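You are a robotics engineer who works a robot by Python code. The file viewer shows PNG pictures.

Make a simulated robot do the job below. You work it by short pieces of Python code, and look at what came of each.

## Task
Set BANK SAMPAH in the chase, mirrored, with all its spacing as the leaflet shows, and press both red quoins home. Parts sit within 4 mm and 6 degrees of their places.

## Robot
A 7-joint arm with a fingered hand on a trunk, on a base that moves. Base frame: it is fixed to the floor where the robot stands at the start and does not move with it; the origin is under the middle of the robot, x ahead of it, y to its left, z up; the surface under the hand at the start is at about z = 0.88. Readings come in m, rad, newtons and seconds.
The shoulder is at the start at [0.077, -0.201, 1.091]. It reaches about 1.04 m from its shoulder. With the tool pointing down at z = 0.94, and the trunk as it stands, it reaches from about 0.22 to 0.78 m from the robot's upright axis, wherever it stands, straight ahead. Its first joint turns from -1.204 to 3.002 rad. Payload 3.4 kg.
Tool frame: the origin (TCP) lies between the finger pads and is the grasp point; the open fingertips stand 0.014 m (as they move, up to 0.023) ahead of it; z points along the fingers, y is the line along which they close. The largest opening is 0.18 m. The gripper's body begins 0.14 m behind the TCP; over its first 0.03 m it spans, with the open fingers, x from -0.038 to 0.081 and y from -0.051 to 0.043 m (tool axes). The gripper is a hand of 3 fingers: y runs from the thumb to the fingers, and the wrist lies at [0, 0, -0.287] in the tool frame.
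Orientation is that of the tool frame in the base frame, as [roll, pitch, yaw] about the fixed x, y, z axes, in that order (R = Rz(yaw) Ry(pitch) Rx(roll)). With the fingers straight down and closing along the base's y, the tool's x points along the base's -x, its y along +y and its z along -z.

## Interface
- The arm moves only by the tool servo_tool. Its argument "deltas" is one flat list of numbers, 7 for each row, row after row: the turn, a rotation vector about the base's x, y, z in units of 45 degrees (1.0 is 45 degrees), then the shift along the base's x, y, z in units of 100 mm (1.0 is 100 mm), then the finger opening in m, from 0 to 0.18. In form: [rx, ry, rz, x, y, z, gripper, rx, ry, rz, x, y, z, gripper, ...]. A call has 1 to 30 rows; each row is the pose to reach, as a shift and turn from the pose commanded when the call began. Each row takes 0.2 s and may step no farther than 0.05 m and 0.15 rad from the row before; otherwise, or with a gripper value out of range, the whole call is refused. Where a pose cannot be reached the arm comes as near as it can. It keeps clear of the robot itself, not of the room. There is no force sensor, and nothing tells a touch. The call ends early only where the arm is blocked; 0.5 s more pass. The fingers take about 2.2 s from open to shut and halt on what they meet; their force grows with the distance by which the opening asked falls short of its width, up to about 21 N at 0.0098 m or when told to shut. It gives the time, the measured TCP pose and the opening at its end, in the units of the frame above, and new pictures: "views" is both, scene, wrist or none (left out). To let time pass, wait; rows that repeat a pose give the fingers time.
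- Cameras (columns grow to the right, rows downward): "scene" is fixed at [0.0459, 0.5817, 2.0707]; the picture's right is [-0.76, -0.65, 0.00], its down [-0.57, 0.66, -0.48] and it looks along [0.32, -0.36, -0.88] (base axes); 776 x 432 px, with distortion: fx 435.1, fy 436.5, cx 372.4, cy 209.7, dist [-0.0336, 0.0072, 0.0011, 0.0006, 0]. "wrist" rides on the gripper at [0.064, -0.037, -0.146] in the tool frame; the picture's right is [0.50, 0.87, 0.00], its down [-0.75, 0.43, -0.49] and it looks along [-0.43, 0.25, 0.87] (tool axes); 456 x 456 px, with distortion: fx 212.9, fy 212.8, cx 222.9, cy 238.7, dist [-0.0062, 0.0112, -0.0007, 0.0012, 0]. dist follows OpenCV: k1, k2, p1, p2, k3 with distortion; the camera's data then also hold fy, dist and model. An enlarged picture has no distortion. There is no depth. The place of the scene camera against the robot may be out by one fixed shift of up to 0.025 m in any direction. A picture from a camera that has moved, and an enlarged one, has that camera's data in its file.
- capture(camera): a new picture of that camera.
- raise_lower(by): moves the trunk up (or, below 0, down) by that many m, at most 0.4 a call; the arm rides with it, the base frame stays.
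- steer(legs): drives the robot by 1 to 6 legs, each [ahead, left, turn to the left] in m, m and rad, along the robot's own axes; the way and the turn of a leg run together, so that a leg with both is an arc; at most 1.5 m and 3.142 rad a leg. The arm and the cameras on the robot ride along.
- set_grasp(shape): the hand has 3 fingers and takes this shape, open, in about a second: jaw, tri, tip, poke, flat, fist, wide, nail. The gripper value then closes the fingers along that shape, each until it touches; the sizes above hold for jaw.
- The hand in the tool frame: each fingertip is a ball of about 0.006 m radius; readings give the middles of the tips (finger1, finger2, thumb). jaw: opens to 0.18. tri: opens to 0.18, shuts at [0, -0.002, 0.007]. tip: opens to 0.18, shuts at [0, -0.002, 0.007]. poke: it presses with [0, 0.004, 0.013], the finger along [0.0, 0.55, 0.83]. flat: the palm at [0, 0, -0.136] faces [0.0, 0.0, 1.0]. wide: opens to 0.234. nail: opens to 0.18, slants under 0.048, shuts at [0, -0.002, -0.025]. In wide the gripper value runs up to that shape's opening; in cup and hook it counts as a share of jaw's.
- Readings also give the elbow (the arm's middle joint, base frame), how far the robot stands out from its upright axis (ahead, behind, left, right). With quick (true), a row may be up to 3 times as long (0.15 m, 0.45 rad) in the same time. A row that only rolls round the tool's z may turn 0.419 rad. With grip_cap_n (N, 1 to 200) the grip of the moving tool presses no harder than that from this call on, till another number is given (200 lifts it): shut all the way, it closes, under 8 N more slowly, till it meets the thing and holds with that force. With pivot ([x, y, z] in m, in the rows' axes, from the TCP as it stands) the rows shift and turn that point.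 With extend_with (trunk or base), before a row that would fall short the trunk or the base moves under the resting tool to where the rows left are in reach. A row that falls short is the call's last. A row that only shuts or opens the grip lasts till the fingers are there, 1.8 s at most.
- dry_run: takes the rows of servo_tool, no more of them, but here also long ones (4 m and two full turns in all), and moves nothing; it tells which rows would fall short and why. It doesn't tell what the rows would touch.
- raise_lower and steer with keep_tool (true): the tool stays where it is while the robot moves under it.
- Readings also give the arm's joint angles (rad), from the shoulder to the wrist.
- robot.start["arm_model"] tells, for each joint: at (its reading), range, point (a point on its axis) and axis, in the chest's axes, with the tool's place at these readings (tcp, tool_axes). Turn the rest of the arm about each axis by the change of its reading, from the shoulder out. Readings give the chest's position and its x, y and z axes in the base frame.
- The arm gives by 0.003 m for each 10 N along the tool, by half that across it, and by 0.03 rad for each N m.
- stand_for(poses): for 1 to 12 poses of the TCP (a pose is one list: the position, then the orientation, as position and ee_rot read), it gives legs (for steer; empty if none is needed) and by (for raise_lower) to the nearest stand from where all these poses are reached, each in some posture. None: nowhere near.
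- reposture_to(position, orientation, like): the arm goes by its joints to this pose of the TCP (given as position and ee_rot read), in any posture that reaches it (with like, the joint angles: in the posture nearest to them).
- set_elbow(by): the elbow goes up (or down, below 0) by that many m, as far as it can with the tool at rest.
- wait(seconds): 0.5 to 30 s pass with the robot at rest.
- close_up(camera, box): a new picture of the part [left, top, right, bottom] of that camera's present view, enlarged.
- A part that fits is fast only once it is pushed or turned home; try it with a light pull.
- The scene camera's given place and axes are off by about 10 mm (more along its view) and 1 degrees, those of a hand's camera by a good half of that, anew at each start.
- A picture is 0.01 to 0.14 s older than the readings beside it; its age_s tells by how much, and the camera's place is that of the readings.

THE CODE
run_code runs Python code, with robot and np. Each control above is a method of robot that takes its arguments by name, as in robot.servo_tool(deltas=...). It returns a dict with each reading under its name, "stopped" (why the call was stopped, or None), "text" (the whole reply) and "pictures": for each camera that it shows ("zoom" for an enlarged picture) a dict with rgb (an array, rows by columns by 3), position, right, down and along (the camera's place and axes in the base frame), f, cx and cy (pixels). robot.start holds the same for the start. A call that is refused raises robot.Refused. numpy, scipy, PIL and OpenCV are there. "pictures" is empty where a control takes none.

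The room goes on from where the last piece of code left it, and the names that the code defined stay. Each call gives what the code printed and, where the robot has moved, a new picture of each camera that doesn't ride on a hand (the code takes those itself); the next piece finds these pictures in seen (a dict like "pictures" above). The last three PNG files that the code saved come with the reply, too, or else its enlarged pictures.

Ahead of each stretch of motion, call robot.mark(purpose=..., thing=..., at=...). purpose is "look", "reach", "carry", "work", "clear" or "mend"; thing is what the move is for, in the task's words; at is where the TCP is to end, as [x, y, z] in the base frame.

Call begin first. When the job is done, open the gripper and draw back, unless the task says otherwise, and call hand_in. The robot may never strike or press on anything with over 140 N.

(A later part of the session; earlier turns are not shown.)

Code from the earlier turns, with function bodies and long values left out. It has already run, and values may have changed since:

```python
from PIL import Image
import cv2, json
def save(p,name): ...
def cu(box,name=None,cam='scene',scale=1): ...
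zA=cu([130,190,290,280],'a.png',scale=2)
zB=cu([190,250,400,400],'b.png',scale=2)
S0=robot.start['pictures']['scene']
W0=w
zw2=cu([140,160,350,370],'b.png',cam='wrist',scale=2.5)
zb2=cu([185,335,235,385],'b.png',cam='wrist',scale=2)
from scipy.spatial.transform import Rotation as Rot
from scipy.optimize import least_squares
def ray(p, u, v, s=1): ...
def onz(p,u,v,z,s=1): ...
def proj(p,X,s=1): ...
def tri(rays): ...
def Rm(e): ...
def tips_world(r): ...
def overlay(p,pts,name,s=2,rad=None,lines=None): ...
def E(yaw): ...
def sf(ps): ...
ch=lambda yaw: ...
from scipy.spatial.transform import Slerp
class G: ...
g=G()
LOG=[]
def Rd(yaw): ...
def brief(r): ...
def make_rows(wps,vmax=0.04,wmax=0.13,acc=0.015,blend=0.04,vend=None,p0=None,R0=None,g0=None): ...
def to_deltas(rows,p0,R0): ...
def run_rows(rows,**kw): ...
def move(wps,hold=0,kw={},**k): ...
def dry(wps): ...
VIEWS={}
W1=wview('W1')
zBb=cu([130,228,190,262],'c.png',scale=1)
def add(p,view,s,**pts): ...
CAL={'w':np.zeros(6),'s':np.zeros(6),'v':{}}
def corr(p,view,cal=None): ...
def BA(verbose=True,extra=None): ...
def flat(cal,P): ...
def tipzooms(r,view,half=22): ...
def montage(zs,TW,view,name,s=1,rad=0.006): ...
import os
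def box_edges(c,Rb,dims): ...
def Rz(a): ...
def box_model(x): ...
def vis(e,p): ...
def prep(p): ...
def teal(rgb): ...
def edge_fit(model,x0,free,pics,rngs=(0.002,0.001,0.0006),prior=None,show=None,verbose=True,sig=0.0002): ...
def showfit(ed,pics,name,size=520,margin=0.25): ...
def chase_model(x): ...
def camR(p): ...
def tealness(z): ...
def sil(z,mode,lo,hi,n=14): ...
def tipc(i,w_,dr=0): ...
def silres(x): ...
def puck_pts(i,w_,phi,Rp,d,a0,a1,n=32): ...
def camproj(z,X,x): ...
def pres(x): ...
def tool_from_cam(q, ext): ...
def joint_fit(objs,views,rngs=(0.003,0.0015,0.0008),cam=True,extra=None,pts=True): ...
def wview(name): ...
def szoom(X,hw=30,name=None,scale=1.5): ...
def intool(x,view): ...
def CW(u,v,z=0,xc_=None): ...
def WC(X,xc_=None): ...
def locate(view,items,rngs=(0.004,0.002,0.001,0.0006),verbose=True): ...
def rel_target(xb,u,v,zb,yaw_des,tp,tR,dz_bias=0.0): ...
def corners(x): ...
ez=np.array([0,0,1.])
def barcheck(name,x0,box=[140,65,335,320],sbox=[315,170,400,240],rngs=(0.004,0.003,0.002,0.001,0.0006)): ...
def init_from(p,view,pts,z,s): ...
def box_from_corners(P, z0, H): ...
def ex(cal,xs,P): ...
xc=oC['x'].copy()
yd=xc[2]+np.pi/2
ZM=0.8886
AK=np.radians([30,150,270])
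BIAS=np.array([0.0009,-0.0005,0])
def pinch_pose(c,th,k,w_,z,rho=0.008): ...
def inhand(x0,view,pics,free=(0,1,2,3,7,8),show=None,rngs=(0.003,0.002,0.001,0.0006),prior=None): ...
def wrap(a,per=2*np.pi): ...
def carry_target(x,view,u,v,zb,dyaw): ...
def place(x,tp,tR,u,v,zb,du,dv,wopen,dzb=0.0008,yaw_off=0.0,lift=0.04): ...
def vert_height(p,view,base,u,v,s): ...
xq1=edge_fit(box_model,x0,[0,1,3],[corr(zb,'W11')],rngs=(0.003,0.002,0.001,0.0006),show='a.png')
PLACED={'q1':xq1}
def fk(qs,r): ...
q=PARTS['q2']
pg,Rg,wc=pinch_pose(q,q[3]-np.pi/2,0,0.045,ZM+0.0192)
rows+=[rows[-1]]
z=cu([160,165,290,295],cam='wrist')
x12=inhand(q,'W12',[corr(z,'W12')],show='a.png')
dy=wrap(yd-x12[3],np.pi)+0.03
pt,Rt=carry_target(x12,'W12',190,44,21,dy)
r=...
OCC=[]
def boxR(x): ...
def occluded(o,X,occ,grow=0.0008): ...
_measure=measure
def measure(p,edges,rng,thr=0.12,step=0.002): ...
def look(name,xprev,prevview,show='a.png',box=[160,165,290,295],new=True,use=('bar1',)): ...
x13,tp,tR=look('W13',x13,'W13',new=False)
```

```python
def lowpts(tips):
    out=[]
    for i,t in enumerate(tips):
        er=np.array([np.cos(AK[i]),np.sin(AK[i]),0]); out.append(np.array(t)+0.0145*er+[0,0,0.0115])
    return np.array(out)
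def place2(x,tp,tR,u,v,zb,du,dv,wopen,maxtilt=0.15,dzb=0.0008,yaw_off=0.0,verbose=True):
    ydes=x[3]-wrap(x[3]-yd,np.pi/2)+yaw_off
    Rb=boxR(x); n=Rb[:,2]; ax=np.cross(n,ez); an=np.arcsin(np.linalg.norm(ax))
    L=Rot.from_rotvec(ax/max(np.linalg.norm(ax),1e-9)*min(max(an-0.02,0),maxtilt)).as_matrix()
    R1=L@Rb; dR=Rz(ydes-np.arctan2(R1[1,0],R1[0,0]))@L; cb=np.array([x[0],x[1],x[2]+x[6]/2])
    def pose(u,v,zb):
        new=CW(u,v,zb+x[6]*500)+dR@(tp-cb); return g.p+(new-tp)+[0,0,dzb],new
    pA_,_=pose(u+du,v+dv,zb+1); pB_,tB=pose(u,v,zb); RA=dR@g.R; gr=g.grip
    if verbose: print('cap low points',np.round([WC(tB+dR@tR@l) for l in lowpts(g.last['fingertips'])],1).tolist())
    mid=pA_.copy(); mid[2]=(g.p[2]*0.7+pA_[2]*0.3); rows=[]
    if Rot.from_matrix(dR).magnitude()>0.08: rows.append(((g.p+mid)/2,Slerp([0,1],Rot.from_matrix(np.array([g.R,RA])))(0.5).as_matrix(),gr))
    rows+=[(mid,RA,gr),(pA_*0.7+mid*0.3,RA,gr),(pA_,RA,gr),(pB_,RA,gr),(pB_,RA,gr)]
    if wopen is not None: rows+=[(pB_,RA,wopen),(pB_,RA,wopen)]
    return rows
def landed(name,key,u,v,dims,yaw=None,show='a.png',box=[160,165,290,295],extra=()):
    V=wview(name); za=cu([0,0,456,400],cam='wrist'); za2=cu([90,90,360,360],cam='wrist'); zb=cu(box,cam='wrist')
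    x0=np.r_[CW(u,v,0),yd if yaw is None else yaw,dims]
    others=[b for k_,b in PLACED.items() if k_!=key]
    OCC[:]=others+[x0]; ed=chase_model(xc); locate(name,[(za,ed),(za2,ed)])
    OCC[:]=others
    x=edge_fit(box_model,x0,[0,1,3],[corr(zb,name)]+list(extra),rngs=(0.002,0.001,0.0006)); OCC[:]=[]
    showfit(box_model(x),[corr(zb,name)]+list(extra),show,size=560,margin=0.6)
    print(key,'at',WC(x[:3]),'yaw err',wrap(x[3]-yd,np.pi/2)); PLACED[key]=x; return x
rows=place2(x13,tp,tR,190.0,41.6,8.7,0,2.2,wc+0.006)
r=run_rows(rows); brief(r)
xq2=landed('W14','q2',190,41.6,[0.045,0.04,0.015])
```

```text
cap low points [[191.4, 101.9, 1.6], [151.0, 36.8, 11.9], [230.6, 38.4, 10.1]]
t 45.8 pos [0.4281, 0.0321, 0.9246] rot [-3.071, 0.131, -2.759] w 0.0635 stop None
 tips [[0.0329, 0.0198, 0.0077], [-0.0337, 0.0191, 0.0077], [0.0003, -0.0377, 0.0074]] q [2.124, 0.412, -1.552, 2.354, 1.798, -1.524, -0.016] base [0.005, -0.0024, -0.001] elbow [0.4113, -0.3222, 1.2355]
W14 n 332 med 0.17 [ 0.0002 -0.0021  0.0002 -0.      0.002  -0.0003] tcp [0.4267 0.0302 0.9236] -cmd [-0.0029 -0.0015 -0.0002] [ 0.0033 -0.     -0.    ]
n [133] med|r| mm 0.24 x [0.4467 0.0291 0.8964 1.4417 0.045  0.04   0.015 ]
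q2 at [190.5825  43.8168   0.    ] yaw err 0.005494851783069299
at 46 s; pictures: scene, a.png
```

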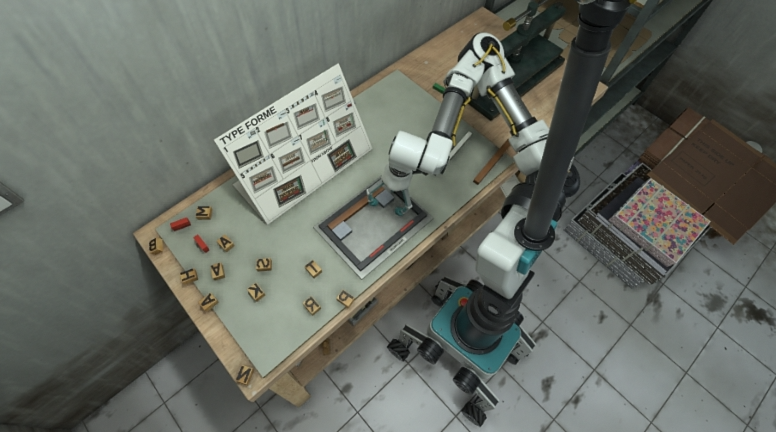

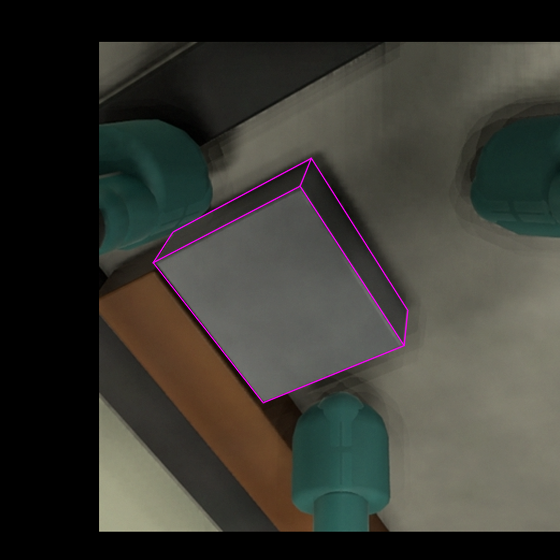

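```python
HL=0.02
# top-face corners in earlier zooms: first two corners run from the letter's foot to its head
init={'K':(zB,[(605,247),(554,188),(503,224),(554,283)]),
'N':(zB,[(433,760),(470,665),(533,683),(497,779)]),
'A3':(zB,[(322,288),(255,345),(219,303),(287,247)]),
'A2':(zA,[(883,698),(907,816),(808,845),(785,727)]),
'A1':(zA,[(1003,507),(922,429),(845,492),(926,572)]),
'M':(zA,[(768,260),(642,258),(663,160),(790,160)]),
'S':(zA,[(1358,749),(1224,755),(1229,661),(1364,655)]),
'H':(zB,[(205,163),(125,188),(110,131),(192,105)]),
'P':(zB,[(1124,272),(1059,226),(1021,274),(1086,321)]),
'T':(zB,[(934,115),(884,58),(836,93),(888,149)]),
'R':(zB,[(928,322),(875,264),(824,303),(877,362)])}
LET={}; LZ={}; ims=[]
for n,(p,pts) in init.items():
    P=init_from(p,'S',pts,ZM+HL,2); x=box_from_corners(P,ZM,HL); z=szoom(P.mean(0),24); LZ[n]=z
    x0=x.copy(); x[4:6]=0.04,(0.036 if n=='M' else 0.03)
    print(n,x0[4:6],end=' ')
    x=edge_fit(box_model,x,[0,1,3,6],[corr(z,'S')],rngs=(0.0015,0.001,0.0006)); LET[n]=x
    showfit(box_model(x),[corr(z,'S')],'tmp.png',size=380,margin=0.1); ims.append(np.array(Image.open('tmp.png')))
os.remove('tmp.png'); ims.append(ims[0]*0)
Image.fromarray(np.vstack([np.hstack(ims[i:i+4]) for i in (0,4,8)])).save('a.png')
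```

```text
K [0.0399 0.0279] n [93] med|r| mm 0.05 x [ 0.5263  0.4828  0.8886 -0.1567  0.04    0.03    0.0196]
N [0.0399 0.0292] n [116] med|r| mm 0.12 x [ 0.3886  0.6481  0.8886 -1.1471  0.04    0.03    0.0188]
A3 [0.0376 0.0282] n [128] med|r| mm 0.10 x [0.6041 0.5864 0.8886 1.4692 0.04   0.03   0.0193]
A2 [0.0388 0.0285] n [131] med|r| mm 0.10 x [0.6537 0.513  0.8886 2.623  0.04   0.03   0.0195]
A1 [0.0388 0.0289] n [125] med|r| mm 0.10 x [ 0.7035  0.4416  0.8886 -0.0716  0.04    0.03    0.0198]
M [0.0395 0.0354] n [133] med|r| mm 0.06 x [0.8308 0.4184 0.8886 0.719  0.04   0.036  0.0196]
S [0.0392 0.0296] n [129] med|r| mm 0.11 x [0.5697 0.4143 0.8886 0.7881 0.04   0.03   0.0192]
H [0.0382 0.0317] n [125] med|r| mm 0.08 x [0.7036 0.575  0.8886 1.1146 0.04   0.03   0.0192]
P [0.0382 0.0289] n [131] med|r| mm 0.10 x [0.3281 0.3379 0.8886 0.0986 0.04   0.03   0.0185]
T [0.0394 0.0279] n [120] med|r| mm 0.11 x [ 0.4546  0.3328  0.8886 -0.1409  0.04    0.03    0.0191]
R [0.0382 0.0291] n [126] med|r| mm 0.09 x [ 0.3844  0.4111  0.8886 -0.1377  0.04    0.03    0.019 ]
at 46 s; pictures: a.png
```

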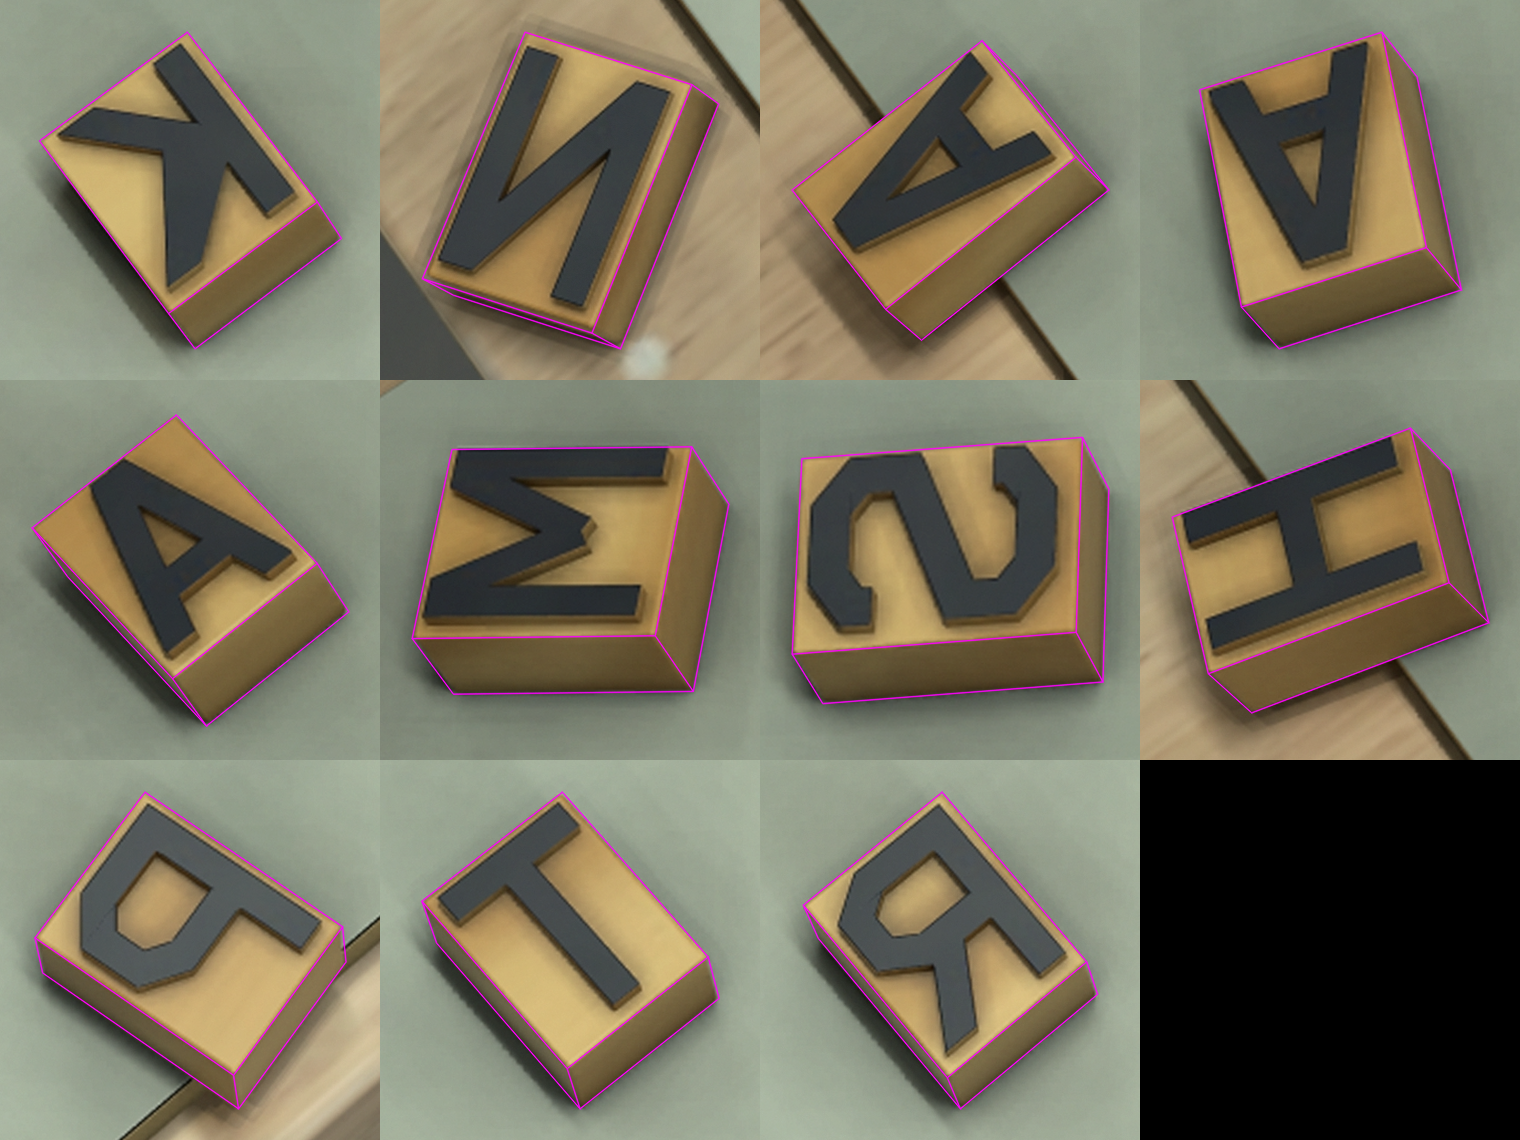

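```python
zB6=szoom([0.86,0.585,0.9],22)
S_=corr(zBb,'S'); W_=corr(zb2,'W0')
# block frame: x foot->head, y left (seen from above), z up.  stem (right side, -y) is the raised side
loc=np.array([[.02,-.015,.01],[-.02,-.015,.01],[-.02,.015,.01],[.02,-.015,-.01],[-.02,-.015,-.01],[-.02,.015,-.01]])
us=np.array([(527,181),(534,408),(388,484),(630,212),(639,441),(485,516)])
uw=np.array([(295,480),(489,425),(283,358),(472,304)]); iw=[0,1,3,4]
def rs(x):
    X=x[:3]+loc@Rot.from_rotvec(x[3:]).as_matrix().T
    return np.r_[(proj(S_,X,1.5)-us).ravel(),0.5*(proj(W_,X[iw],2)-uw).ravel()]
sol=least_squares(rs,np.r_[0.86,0.585,0.9,-0.5,0,-0.7],x_scale=[.001]*3+[.01]*3); RB=Rot.from_rotvec(sol.x[3:]).as_matrix(); print(sol.x,np.round(sol.fun,1)); print(RB)
yaw=np.arctan2(RB[1,0],RB[0,0]); t=Rot.from_matrix(Rz(-yaw)@RB).as_euler('xyz')
xB=edge_fit(box_model,np.r_[sol.x[:2],sol.x[2]-0.01,yaw,0.04,0.03,0.0198,t[:2]],[0,1,2,3,7,8],[corr(zB6,'S'),W_],rngs=(0.001,0.0006),show='a.png')
print(corners(xB))
zQ1=szoom([0.857,0.49,0.9],18,'b.png',scale=1.3); zQ2=szoom([0.757,0.488,0.9],20,'c.png',scale=1.3)
```

```text
[ 0.8554  0.5796  0.8929 -0.4011  0.1132 -0.5922] [-1.  -5.6  1.2  0.4 -6.4  0.1  0.3  1.7  1.9  3.   3.8  2.5 -2.   1.3 -0.6 -0.9 -2.3  1.5 -0.2 -1.4]
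[[ 0.8261  0.52    0.2172]
 [-0.5635  0.7552  0.3349]
 [ 0.0101 -0.399   0.9169]]
n [126, 119] med|r| mm 0.11 x [ 0.8557  0.5797  0.882  -0.5955  0.04    0.03    0.0198 -0.4502 -0.0069]
[[0.8292 0.5762 0.8894]
 [0.8444 0.5985 0.8763]
 [0.8623 0.5537 0.8897]
 [0.8775 0.576  0.8766]
 [0.8339 0.5834 0.9072]
 [0.8492 0.6057 0.8942]
 [0.8671 0.5609 0.9075]
 [0.8823 0.5833 0.8944]]
at 46 s; pictures: a.png, b.png, c.png
```

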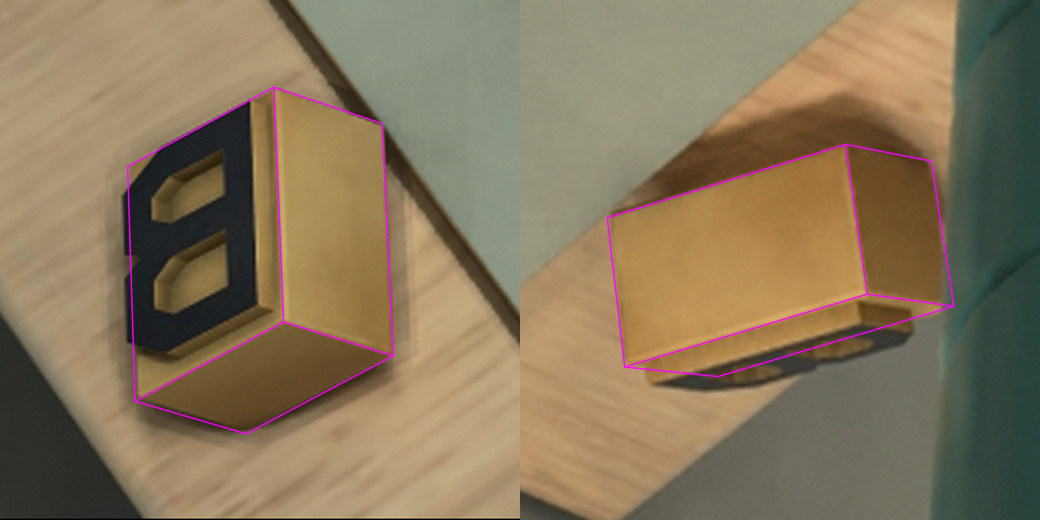

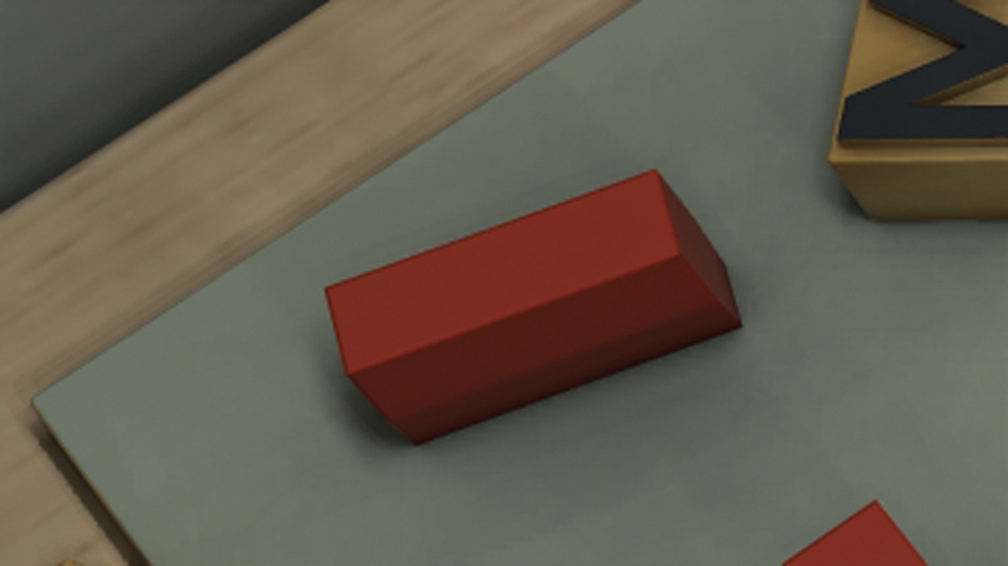

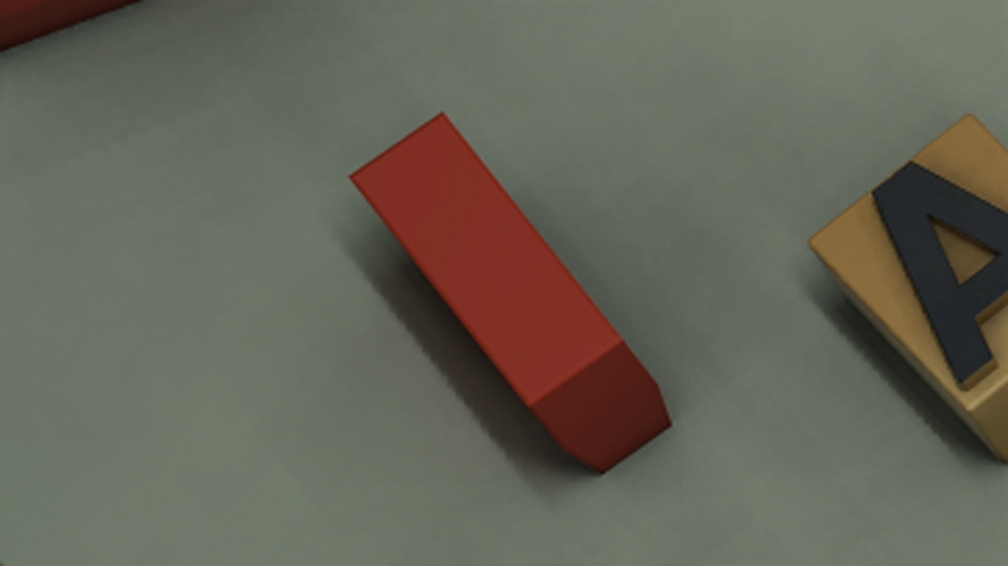

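```python
zT=cu([240,265,560,432],'a.png',scale=2)
ZW=0.8765
LET['N']=edge_fit(box_model,np.r_[onz(corr(LZ['N'],'S'),*proj(corr(LZ['N'],'S'),np.r_[LET['N'][:2],ZM+.01])[0],ZW+.01)[:2],ZW,LET['N'][3],0.04,0.03,0.0198],[0,1,2,3],[corr(LZ['N'],'S'),corr(zw2,'W0')],rngs=(0.003,0.002,0.001),show='b.png')
```

```text
n [124, 120] med|r| mm 0.22 x [ 0.3923  0.6484  0.8763 -1.1517  0.04    0.03    0.0198]
at 46 s; pictures: a.png, b.png
```

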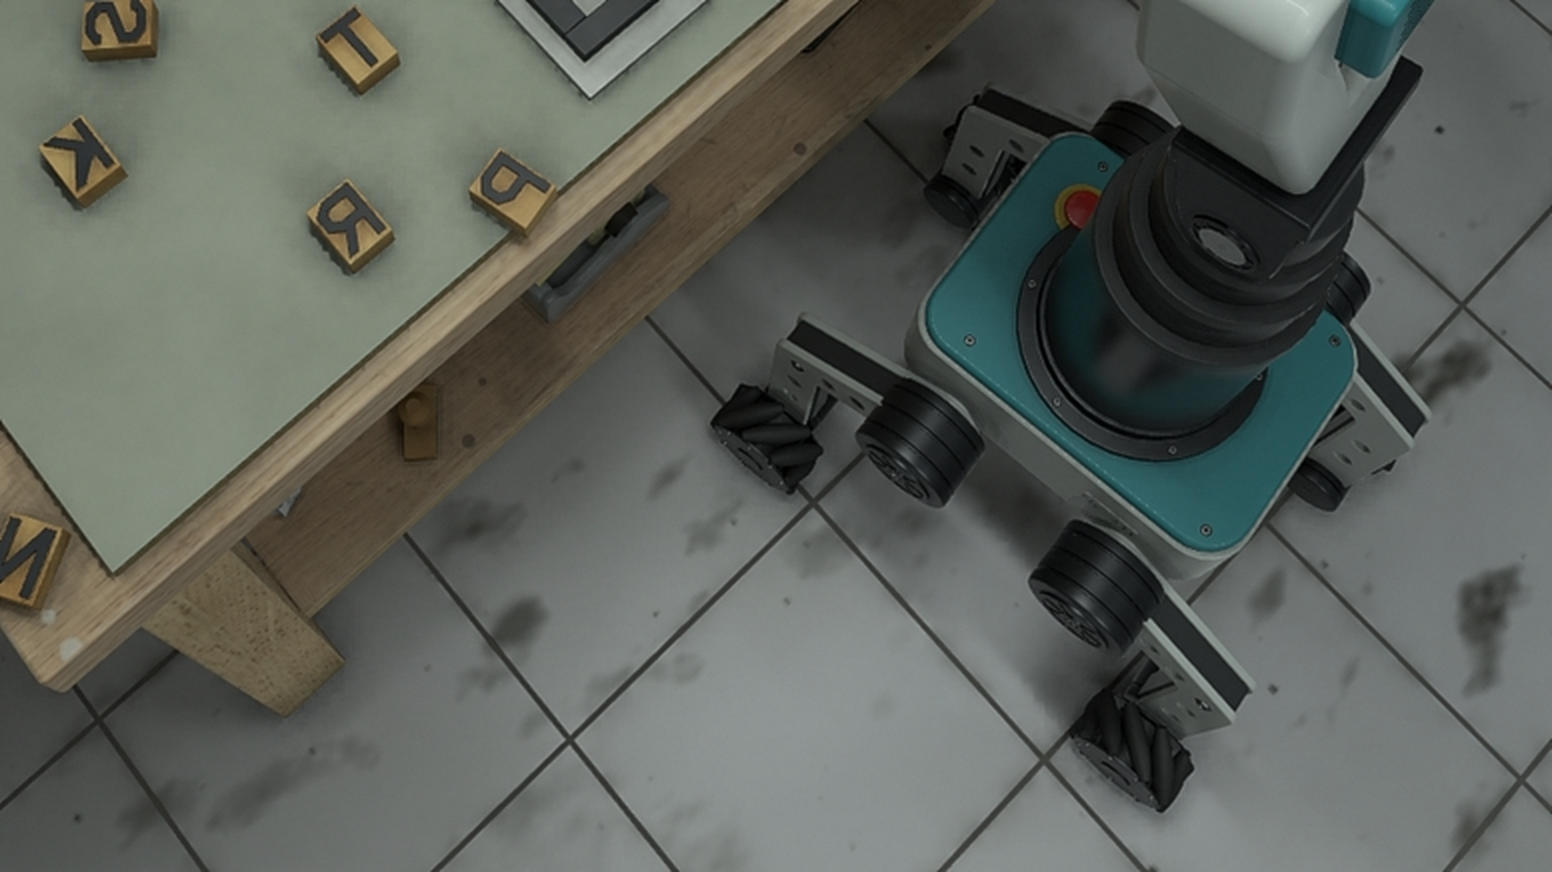

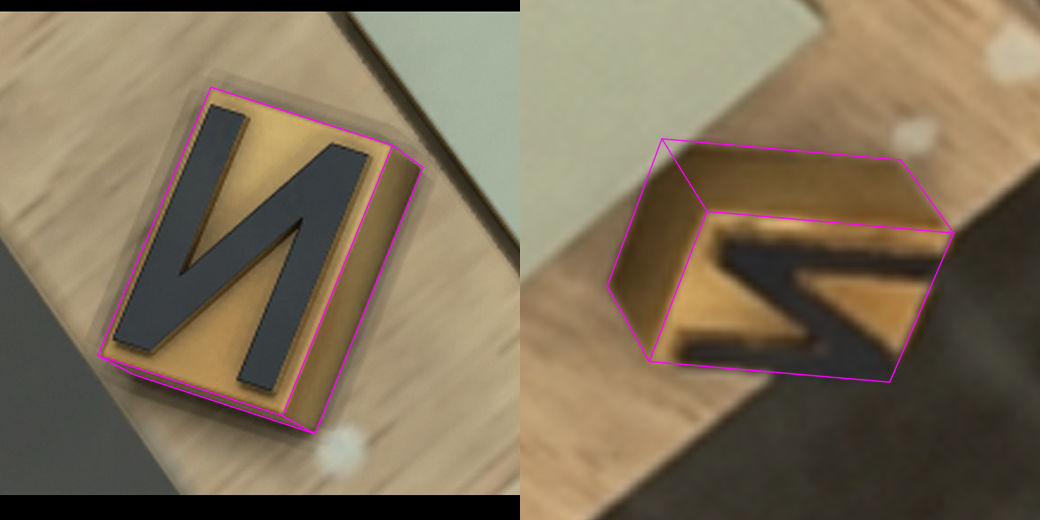

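```python
T_=corr(zT,'S')
print('leg',onz(T_,343,660,0,2),onz(T_,286,717,0,2),'top corner',onz(T_,52,690,ZW,2))
print('wheel FL',onz(T_,712,425,0.05,2),onz(T_,790,492,0.03,2),'RL',onz(T_,1160,810,0.03,2),onz(T_,1192,768,0.05,2),'knee',onz(T_,805,315,0.17,2),onz(T_,1255,688,0.17,2))
sh=vert_height(zT,'S',onz(T_,343,660,0,2),308,617,2); print('shelf',sh,onz(T_,990,5,sh[2],2))
B_=corr(zB,'S'); print('wall foot',onz(B_,0,635,0,2),onz(B_,215,465,0,2),'table back',onz(corr(zA,'S'),30,422,ZW,2),onz(corr(zA,'S'),670,2,ZW,2))
for n,z in (('Q1',zQ1),('Q2',zQ2)):
    pts={'Q1':[(326,287),(657,169),(679,255),(348,376)],'Q2':[(528,406),(349,177),(444,112),(623,341)]}[n]
    P=init_from(z,'S',pts,ZM+0.024,1.3); print(n,box_from_corners(P,ZM,0.024))
# reach as seen from a base moved by (dx,dy): shift the poses instead
def reach(poses,dx,dy):
    for n,(p,yw) in poses.items():
        t=robot.stand_for(poses=[[float(p[0]-dx),float(p[1]-dy),float(p[2]),np.pi,0,float(wrap(yw))]])['text'].replace('\n',' '); print(n,t)
poses={'B':((0.847,0.568,0.912),0.45),'M':((0.84,0.405,0.915),1.77),'N':((0.39,0.66,0.9),2),'P':((0.33,0.32,0.915),1.15),'row1':((0.46,0.1,0.935),0.91),'row2':((0.41,0.17,0.935),0.91),'quoin':((0.37,0.18,0.92),1.4),'Q1':((0.857,0.49,0.91),1.0)}
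reach(poses,0.06,0.62)
```

```text
leg [0.3806 0.5759 0.    ] [0.3864 0.6427 0.    ] top corner [0.338  0.6821 0.8765]
wheel FL [0.2522 0.2085 0.05  ] [0.1608 0.2047 0.03  ] RL [-0.247   0.2046  0.03  ] [-0.2473  0.163   0.05  ] knee [0.2367 0.1019 0.17  ] [-0.2371  0.1035  0.17  ]
shelf [0.3805 0.571  0.2604] [ 0.2737 -0.2108  0.2604]
wall foot [1.0025 0.9081 0.    ] [0.9799 0.7157 0.    ] table back [0.9552 0.6007 0.8765] [0.9265 0.3733 0.8765]
Q1 [ 0.853   0.489   0.8886 -2.0146  0.0499  0.0163  0.024 ]
Q2 [ 0.7556  0.4881  0.8886 -0.1318  0.0501  0.016   0.024 ]
B legs: [[0.0, 0.0, 1.047]] by: 0.0
M legs: [[0.0, 0.0, 1.047]] by: 0.0
N legs: [] by: 0.0
P legs: [] by: 0.0
row1 legs: [] by: 0.0
row2 legs: [] by: 0.0
quoin legs: [] by: 0.0
Q1 legs: [[0.0, 0.0, 1.047]] by: 0.0
at 46 s; pictures: scene
```

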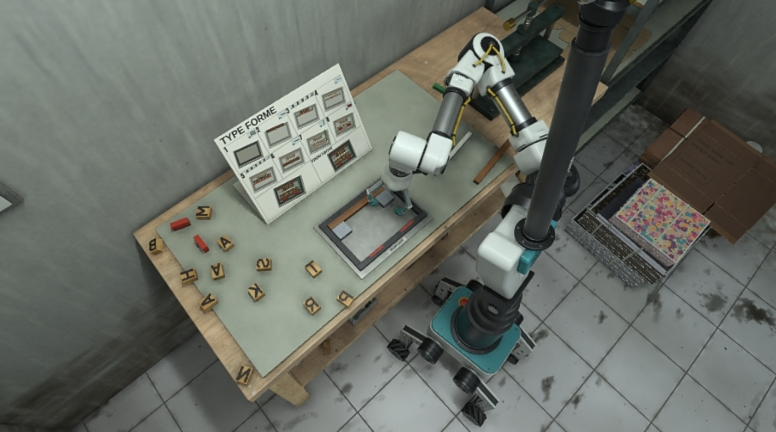

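```python
print(onz(corr(zw2,'W0'),985,160,0,2.5),onz(corr(W1,'W1'),828,20,0,2))
im=W0['rgb'].copy(); im=cv2.resize(im,None,fx=2,fy=2,interpolation=cv2.INTER_CUBIC); q=corr(W0,'W0')
def poly(im,q,P,s,col):
    P=np.array(P); X=np.vstack([a+np.linspace(0,1,15)[:,None]*(b-a) for a,b in zip(P,np.roll(P,-1,0))]); cv2.polylines(im,[proj(q,X,s).astype(np.int32)],True,col,1)
F=lambda x,y:[[x+.256,y+.237,0],[x+.256,y-.237,0],[x-.256,y-.237,0],[x-.256,y+.237,0]]
poly(im,q,F(0.085,0.70),2,(255,0,255)); poly(im,q,F(0.005,0),2,(255,255,0)); Image.fromarray(im).save('a.png')
im=cv2.resize(seen['scene']['rgb'],None,fx=1.5,fy=1.5); poly(im,corr(S0,'S'),F(0.085,0.70),1.5,(255,0,255)); Image.fromarray(im).save('b.png')
```

```text
[ 0.2506  1.002  -0.    ] [0.2352 1.0001 0.    ]
at 46 s; pictures: a.png, b.png
```

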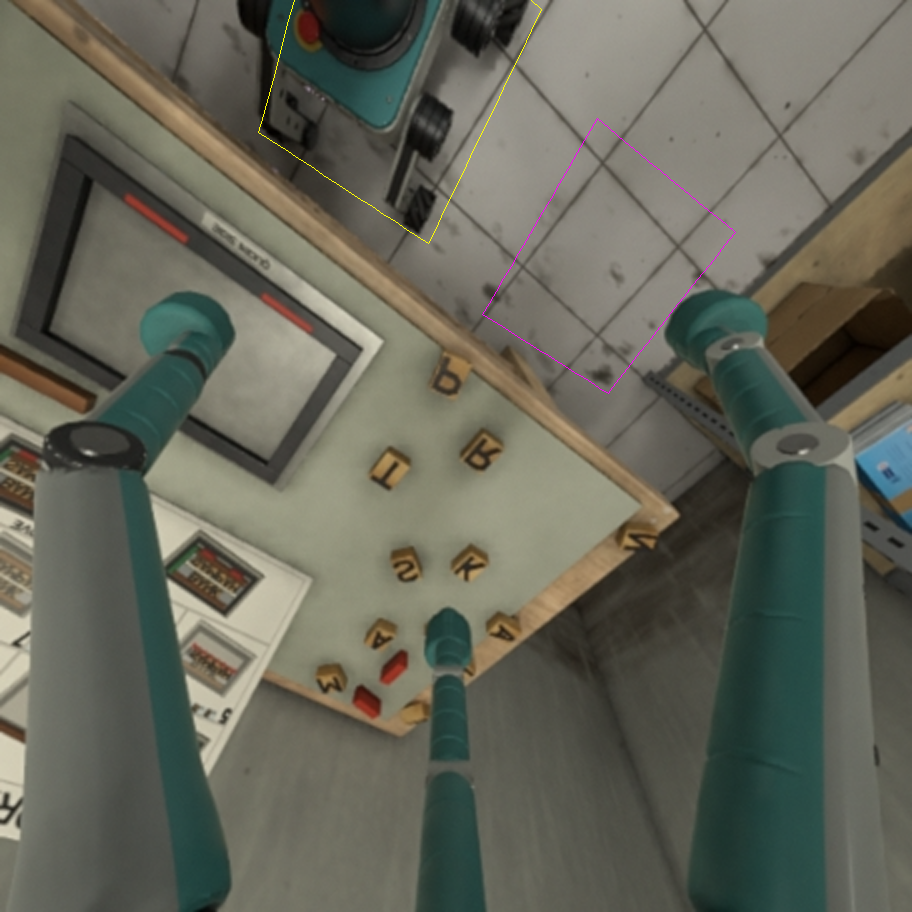

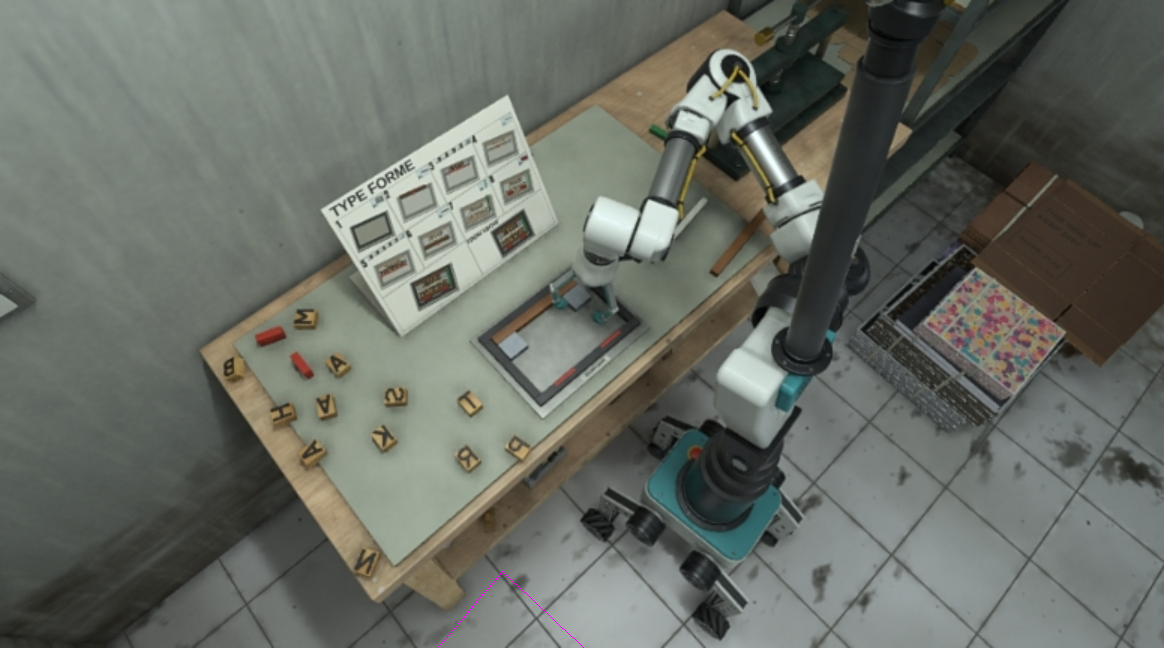

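```python
for uv in [(535,235),(582,45),(597,0)]:
    o,d=ray(corr(S0,'S'),*uv); print(o+d*(0-o[1])/d[1])
xN=LET['N']
# side pinch of N: third finger toward the letter's foot or head (it is symmetric); it must end on the near side
for th in (xN[3],xN[3]+np.pi): print(th,[round(float(th+a),2) for a in AK],'place',[round(float(xc[2]+np.pi+a),2) for a in AK])
print(g.last['text'])
```

```text
[0.0339 0.     1.1547]
[0.1352 0.     1.6294]
[0.1442 0.     1.696 ]
-1.1516866310073366 [-0.63, 1.47, 3.56] place [3.53, 5.62, 7.72]
1.9899060225824565 [2.51, 4.61, 6.7] place [3.53, 5.62, 7.72]
time_s: 45.8
position: [0.4281, 0.0321, 0.9246]
ee_rot: [-3.071, 0.131, -2.759]
grip_width: 0.0635
shape: tip
fingertips: [[0.0329, 0.0198, 0.0077], [-0.0337, 0.0191, 0.0077], [0.0003, -0.0377, 0.0074]]
joint angles: [2.124, 0.412, -1.552, 2.354, 1.798, -1.524, -0.016]
elbow: [0.4113, -0.3222, 1.2355]
joints allow a turn about the tool's z of: [3.491, -2.967]
trunk travel left (down, up): [-0.212, 0.331]
robot x, y, heading: [0.005, -0.0024, -0.001]
stands out: [0.498, 0.256, 0.237, 0.397]
chest position: [0.0575, -0.0035, 1.101]
chest axes: [[0.9831, 0.0005, -0.183], [0.0, 1.0, 0.0027], [0.183, -0.0026, 0.9831]]
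at 46 s; pictures: none, as the robot has not moved
```

```python
def tiltR(th,a):  # raises the side of the hand that lies toward heading th
    return Rot.from_rotvec(a*np.array([np.sin(th),-np.cos(th),0])).as_matrix()
thN=xN[3]; RN=tiltR(thN,0.15)@Rd(thN+AK[2])
robot.mark(purpose='clear',thing='wide spacer',at=[0.315,0.015,0.965])
r=move([(g.p+[0,0,0.045],None,None,0.025),([0.315,0.015,0.965],RN,0.052)]); brief(r)
def steer(legs):
    b0=np.array(g.last['robot x, y, heading']); r=robot.steer(legs=legs); b1=np.array(r['robot x, y, heading']); dR=Rz(b1[2]-b0[2])
    g.p=np.r_[b1[:2],0]+dR@(g.p-np.r_[b0[:2],0]); g.R=dR@g.R; g.last=r; LOG.append(r['text']); brief(r); print('cmd',g.p); return r
robot.mark(purpose='reach',thing='letter N',at=[0.397,0.637,0.905])
r=steer([[0.085,0.62,0]])
W15=wview('W15'); overlay(W15,None,'a.png',s=1.6)
```

```text
t 47.7 pos [0.3124, 0.0148, 0.9655] rot [-2.992, 0.002, -2.724] w 0.0518 stop None
 tips [[0.0279, 0.0163, 0.0072], [-0.0281, 0.0161, 0.0074], [-0.0004, -0.0339, 0.0084]] q [2.267, 0.321, -1.381, 2.443, 2.171, -1.569, 0.133] base [0.005, -0.0024, -0.001] elbow [0.3965, -0.2933, 1.2902]
t 51.4 pos [0.4012, 0.6309, 0.9651] rot [-2.993, 0.0, -2.73] w 0.0518 stop None
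 tips [[0.0279, 0.0163, 0.0072], [-0.0281, 0.0161, 0.0074], [-0.0004, -0.0339, 0.0084]] q [2.265, 0.326, -1.381, 2.445, 2.171, -1.569, 0.131] base [0.0906, 0.6158, -0.002] elbow [0.4841, 0.3207, 1.2875]
cmd [0.4006 0.6329 0.965 ]
at 51 s; pictures: scene, a.png
```

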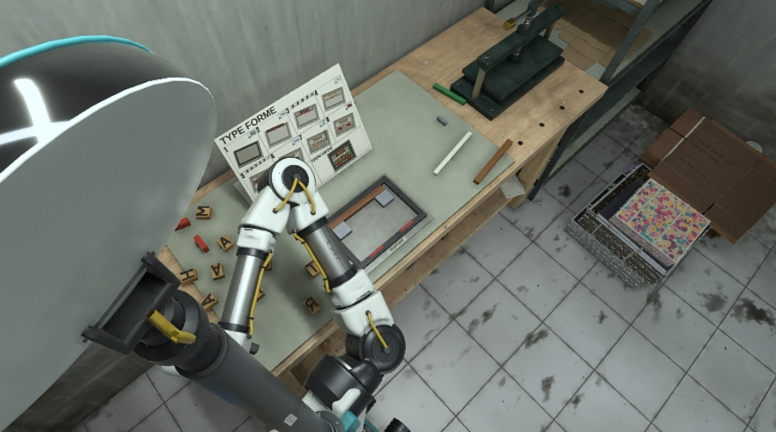

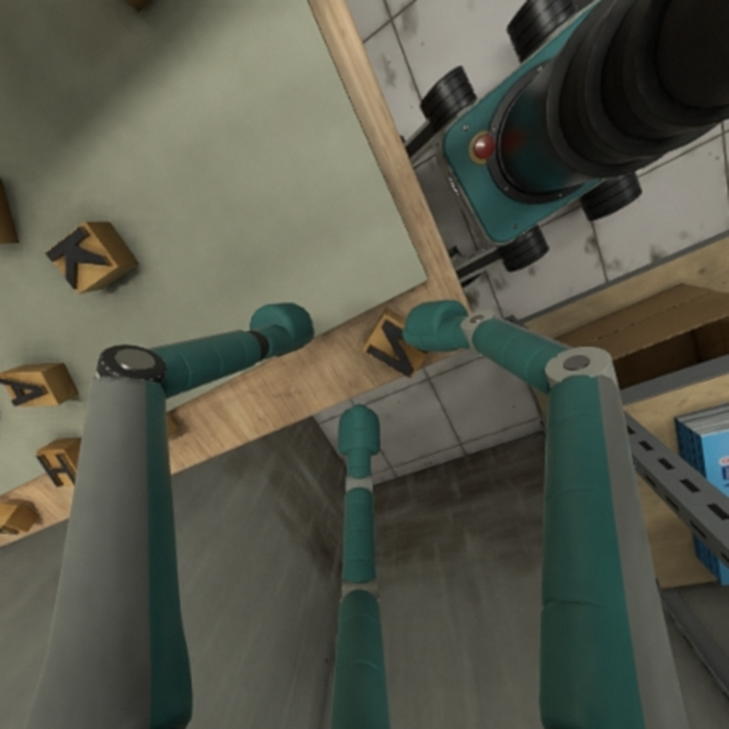

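```python
zN=cu([210,175,290,255],cam='wrist'); zK=cu([20,120,100,200],cam='wrist')
xN2=edge_fit(box_model,LET['N'],[0,1,3],[corr(zN,'W15')],rngs=(0.005,0.003,0.0015,0.0008),show='a.png'); print(xN2[:4]-LET['N'][:4])
xK2=edge_fit(box_model,LET['K'],[0,1,3],[corr(zK,'W15')],rngs=(0.005,0.003,0.0015,0.0008),show='b.png'); print(xK2[:4]-LET['K'][:4])
zGr=cu([420,65,500,125],'c.png',scale=1.6)
zch=cu([318,172,408,242]); OCC[:]=list(PLACED.values())
for k_ in PLACED:
    x=edge_fit(box_model,PLACED[k_],[0,1,3],[corr(zch,'S')],rngs=(0.0015,0.0008),verbose=False); print(k_,WC(x[:3]),wrap(x[3]-yd,np.pi/2),'wrist',WC(PLACED[k_][:3]))
OCC[:]=[]
```

```text
n [93] med|r| mm 0.20 x [ 0.3934  0.6476  0.8763 -1.1254  0.04    0.03    0.0198]
[ 0.0011 -0.0009  0.      0.0263]
n [127] med|r| mm 0.14 x [ 0.5283  0.4816  0.8886 -0.1608  0.04    0.03    0.0196]
[ 0.0021 -0.0013  0.     -0.0041]
q1 [23.0041 41.5522  0.    ] 0.0006474440970836159 wrist [23.0031 41.3882  0.    ]
bar1 [106.5459  11.5044   0.    ] -0.009032304739533314 wrist [106.4061  11.3775   0.    ]
q2 [190.5872  43.7069   0.    ] 1.1020891287571999e-05 wrist [190.5825  43.8168   0.    ]
at 51 s; pictures: a.png, b.png, c.png
```

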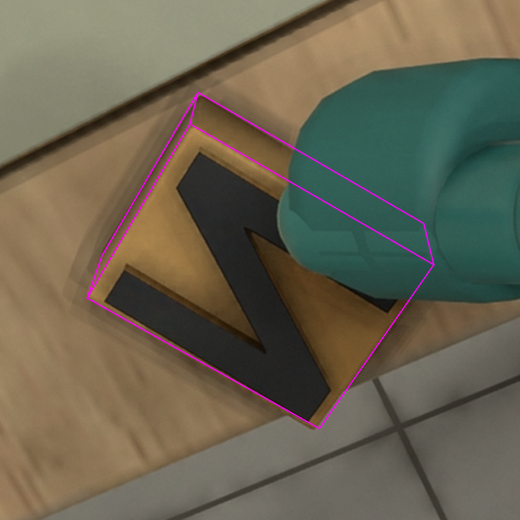

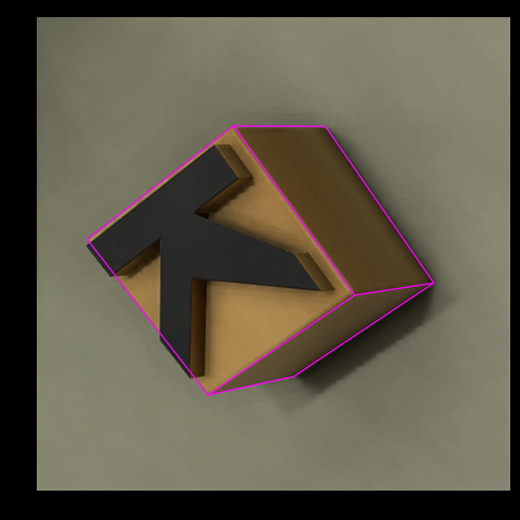

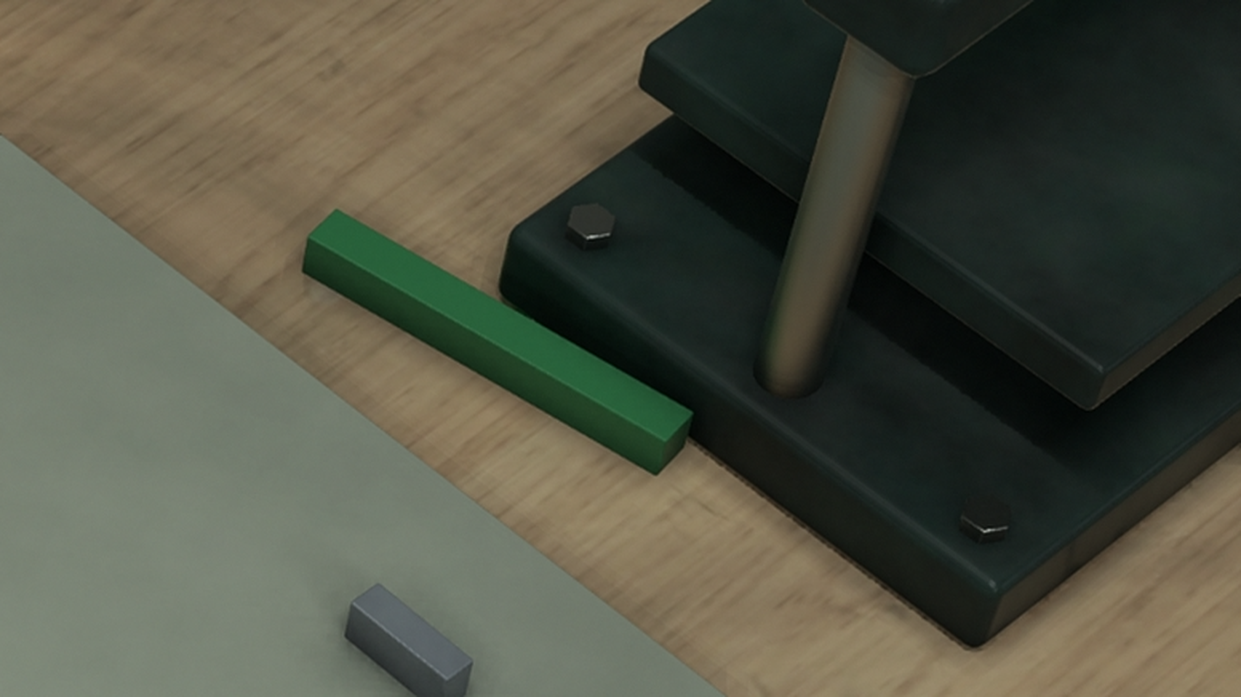

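```python
def grasp_pose(Cw,th,k,w_,tilt=0.0):
    rc=(w_+0.0085)/np.sqrt(3); R=tiltR(th,tilt)@Rd(th+AK[k]); ct=np.array([-0.5*rc*np.cos(AK[k]),-0.5*rc*np.sin(AK[k]),0.011])
    return np.array(Cw)-R@ct,R,2*(rc-0.006)
tp,tR=tool_from_cam(corr(W15,'W15'),CAL['w']); print(tp-g.p)
pg,Rg,wc=grasp_pose([xN2[0],xN2[1],ZW+0.0158],-1.142,2,0.030,0.18); pg=pg+(g.p-tp)*[1,1,0]; print(pg,wc)
rows=make_rows([(pg+[0,0,0.03],Rg,0.052),(pg,Rg,0.052,0.012)]); rows+=[rows[-1],(pg,Rg,wc-0.005),(pg,Rg,wc-0.005)]
r=run_rows(rows,grip_cap_n=8); brief(r)
W16=wview('W16'); z=cu([160,165,290,295],cam='wrist')
x16=inhand(xN2,'W16',[corr(z,'W16')]); print(intool(x16,'W16')); showfit(box_model(x16),[corr(z,'W16')],'a.png',size=640,margin=0.7)
```

```text
[ 0.0003 -0.0048  0.0009]
[0.3969 0.6442 0.9051] 0.03245597072760119
t 54.6 pos [0.3954, 0.6433, 0.9043] rot [-2.962, -0.002, -2.721] w 0.0322 stop None
 tips [[0.0193, 0.0101, 0.0056], [-0.0189, 0.0092, 0.0061], [0.0004, -0.0162, 0.0046]] q [2.19, 0.232, -1.508, 2.491, 2.007, -1.511, 0.22] base [0.0905, 0.6161, -0.002] elbow [0.5045, 0.3568, 1.2648]
n [68] med|r| mm 0.09 x [ 0.3952  0.6499  0.8768 -1.1433  0.04    0.03    0.0198 -0.001   0.0172]
(array([-0.0016,  0.0106,  0.0176]), array([[-0.0071, -1.    ,  0.0011],
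       [-0.9808,  0.0067, -0.195 ],
       [ 0.195 , -0.0024, -0.9808]]))
at 55 s; pictures: scene, a.png
```

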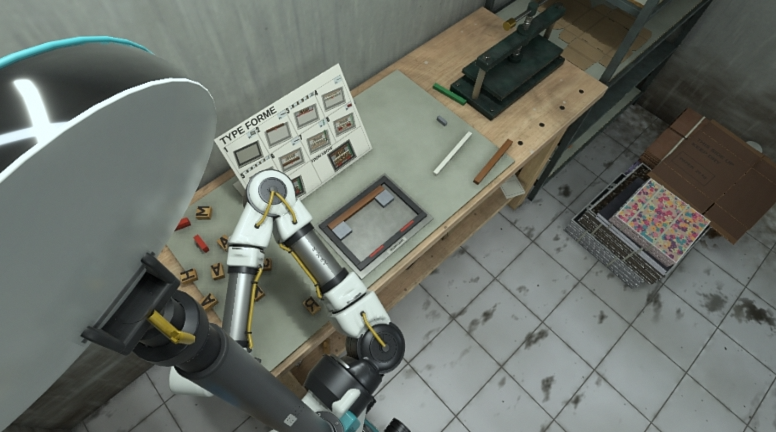

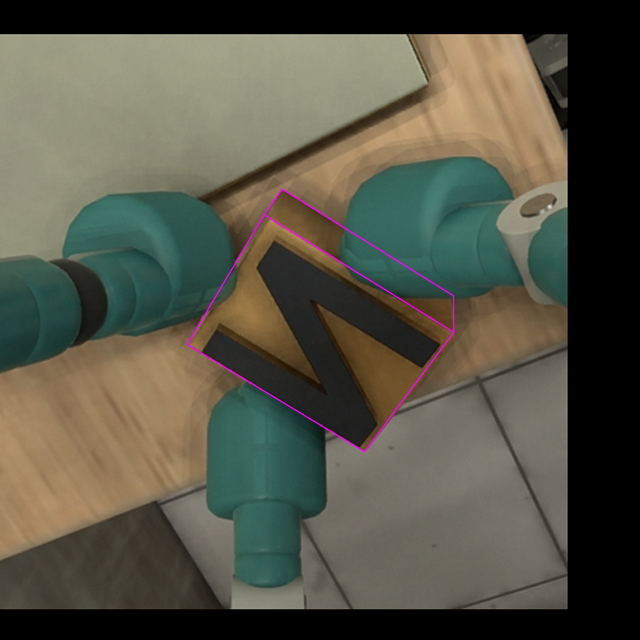

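```python
def carry(x,view,u,v,zb,dyaw,vias,lift=0.055,bias=None,top=0.965,vmax=0.045):
    tp,tR=tool_from_cam(corr(VIEWS[view],view),CAL['w']); dR=Rz(dyaw)
    pt=CW(u,v,zb)+dR@(tp-np.array(x[:3]))+(BIAS if bias is None else bias); Rt=dR@g.R
    pts=[np.r_[g.p[:2],max(g.p[2]+lift,top-0.005)]]+[np.r_[v_,top] for v_ in vias]+[np.r_[pt[:2],max(pt[2]+0.02,top-0.005)]]
    L=np.r_[0,np.cumsum([np.linalg.norm(b-a) for a,b in zip(pts,pts[1:])])]; f=L/L[-1]
    wps=[(pts[0],None,None,0.02)]+[(p_,Rz(dyaw*fi)@g.R,None) for p_,fi in zip(pts[1:],f[1:])]+[(pt,Rt,None,0.012)]
    return wps,pt
dy=wrap(xc[2]+np.pi-x16[3]); print(dy)
wps,pt=carry(x16,'W16',92,44,19,dy,[(0.48,0.42)]); print(dry(wps))
robot.mark(purpose='carry',thing='letter N',at=list(map(float,pt-[0,0,0.018])))
r=move(wps,hold=1,vmax=0.045,wmax=0.14); brief(r); print(g.p)
x17,tp,tR=look('W17',x16,'W16')
```

```text
-2.132943732716482
would fall short: row 3, 4 (row 3: joint 1, 6 at its end (1 is at the shoulder); short by 0.067 m and 0.262 rad; another posture of the arm reaches the last pose; with extend_with the robot looks for a place from which the rows are in reach)
fingertips at the last pose, as now bent (base frame): [[0.464, 0.145, 0.937], [0.459, 0.107, 0.937], [0.437, 0.129, 0.942]]
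!! stopped None 0.06533537296145113 time_s: 58.9
position: [0.4608, 0.1911, 0.9631]
ee_rot: [-2.956, 0.006, 1.683]
grip_width: 0.0304
shape: tip
fingertips: [[0.0193, 0.0101, 0.0056], [-0.0189, 0.0092, 0.0061], [0.0, -0.0151, 0.0046]]
joint angles: [2.381, 1.506, -1.78, 2.251, 2.004, -2.026, 0.714]
elbow: [0.1997, 0.0365, 1.14]
out of reach, approached as far as the arm can: row 17 (row 17: joint 1, 6 at its end (1 is at the shoulder); short by 0.005 m and 0.017 rad)
joints allow a turn about the tool's z of: [2.269, -3.665]
trunk travel left (down, up): [-0.208, 0.334]
robot x, y, heading: [0.0905, 0.6161, -0.003]
stands out: [0.484, 0.261, 0.239, 0.662]
chest position: [0.1384, 0.6115, 1.1127]
chest axes: [[0.9864, -0.0051, -0.1645], [0.0061, 1.0, 0.0058], [0.1645, -0.0067, 0.9864]]
t 58.9 pos [0.4608, 0.1911, 0.9631] rot [-2.956, 0.006, 1.683] w 0.0304 stop None
 tips [[0.0193, 0.0101, 0.0056], [-0.0189, 0.0092, 0.0061], [0.0, -0.0151, 0.0046]] q [2.381, 1.506, -1.78, 2.251, 2.004, -2.026, 0.714] base [0.0905, 0.6161, -0.003] elbow [0.1997, 0.0365, 1.14]
[0.4536 0.1289 0.9445]
W17 n 389 med 0.21 [ 0.0037  0.0009  0.      0.002  -0.0016 -0.0008] tcp [0.4614 0.19   0.963 ] -cmd [0.0078 0.0611 0.0185] [-0.0038  0.0066  0.2476]
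n [84] med|r| mm 0.09 x [ 0.4696  0.1891  0.9333 -3.0306  0.04    0.03    0.0198 -0.0003 -0.088 ]
held at [28.9417 42.6151 36.9138] yaw err 0.24560267221894083 seat [-0.0017  0.0116  0.018 ] was [-0.0016  0.0106  0.0176]
[[9.8, 27.8, 35.2], [38.9, 20.5, 35.2], [19.4, 66.4, 38.7], [48.5, 59.1, 38.7]]
at 59 s; pictures: scene, a.png
```

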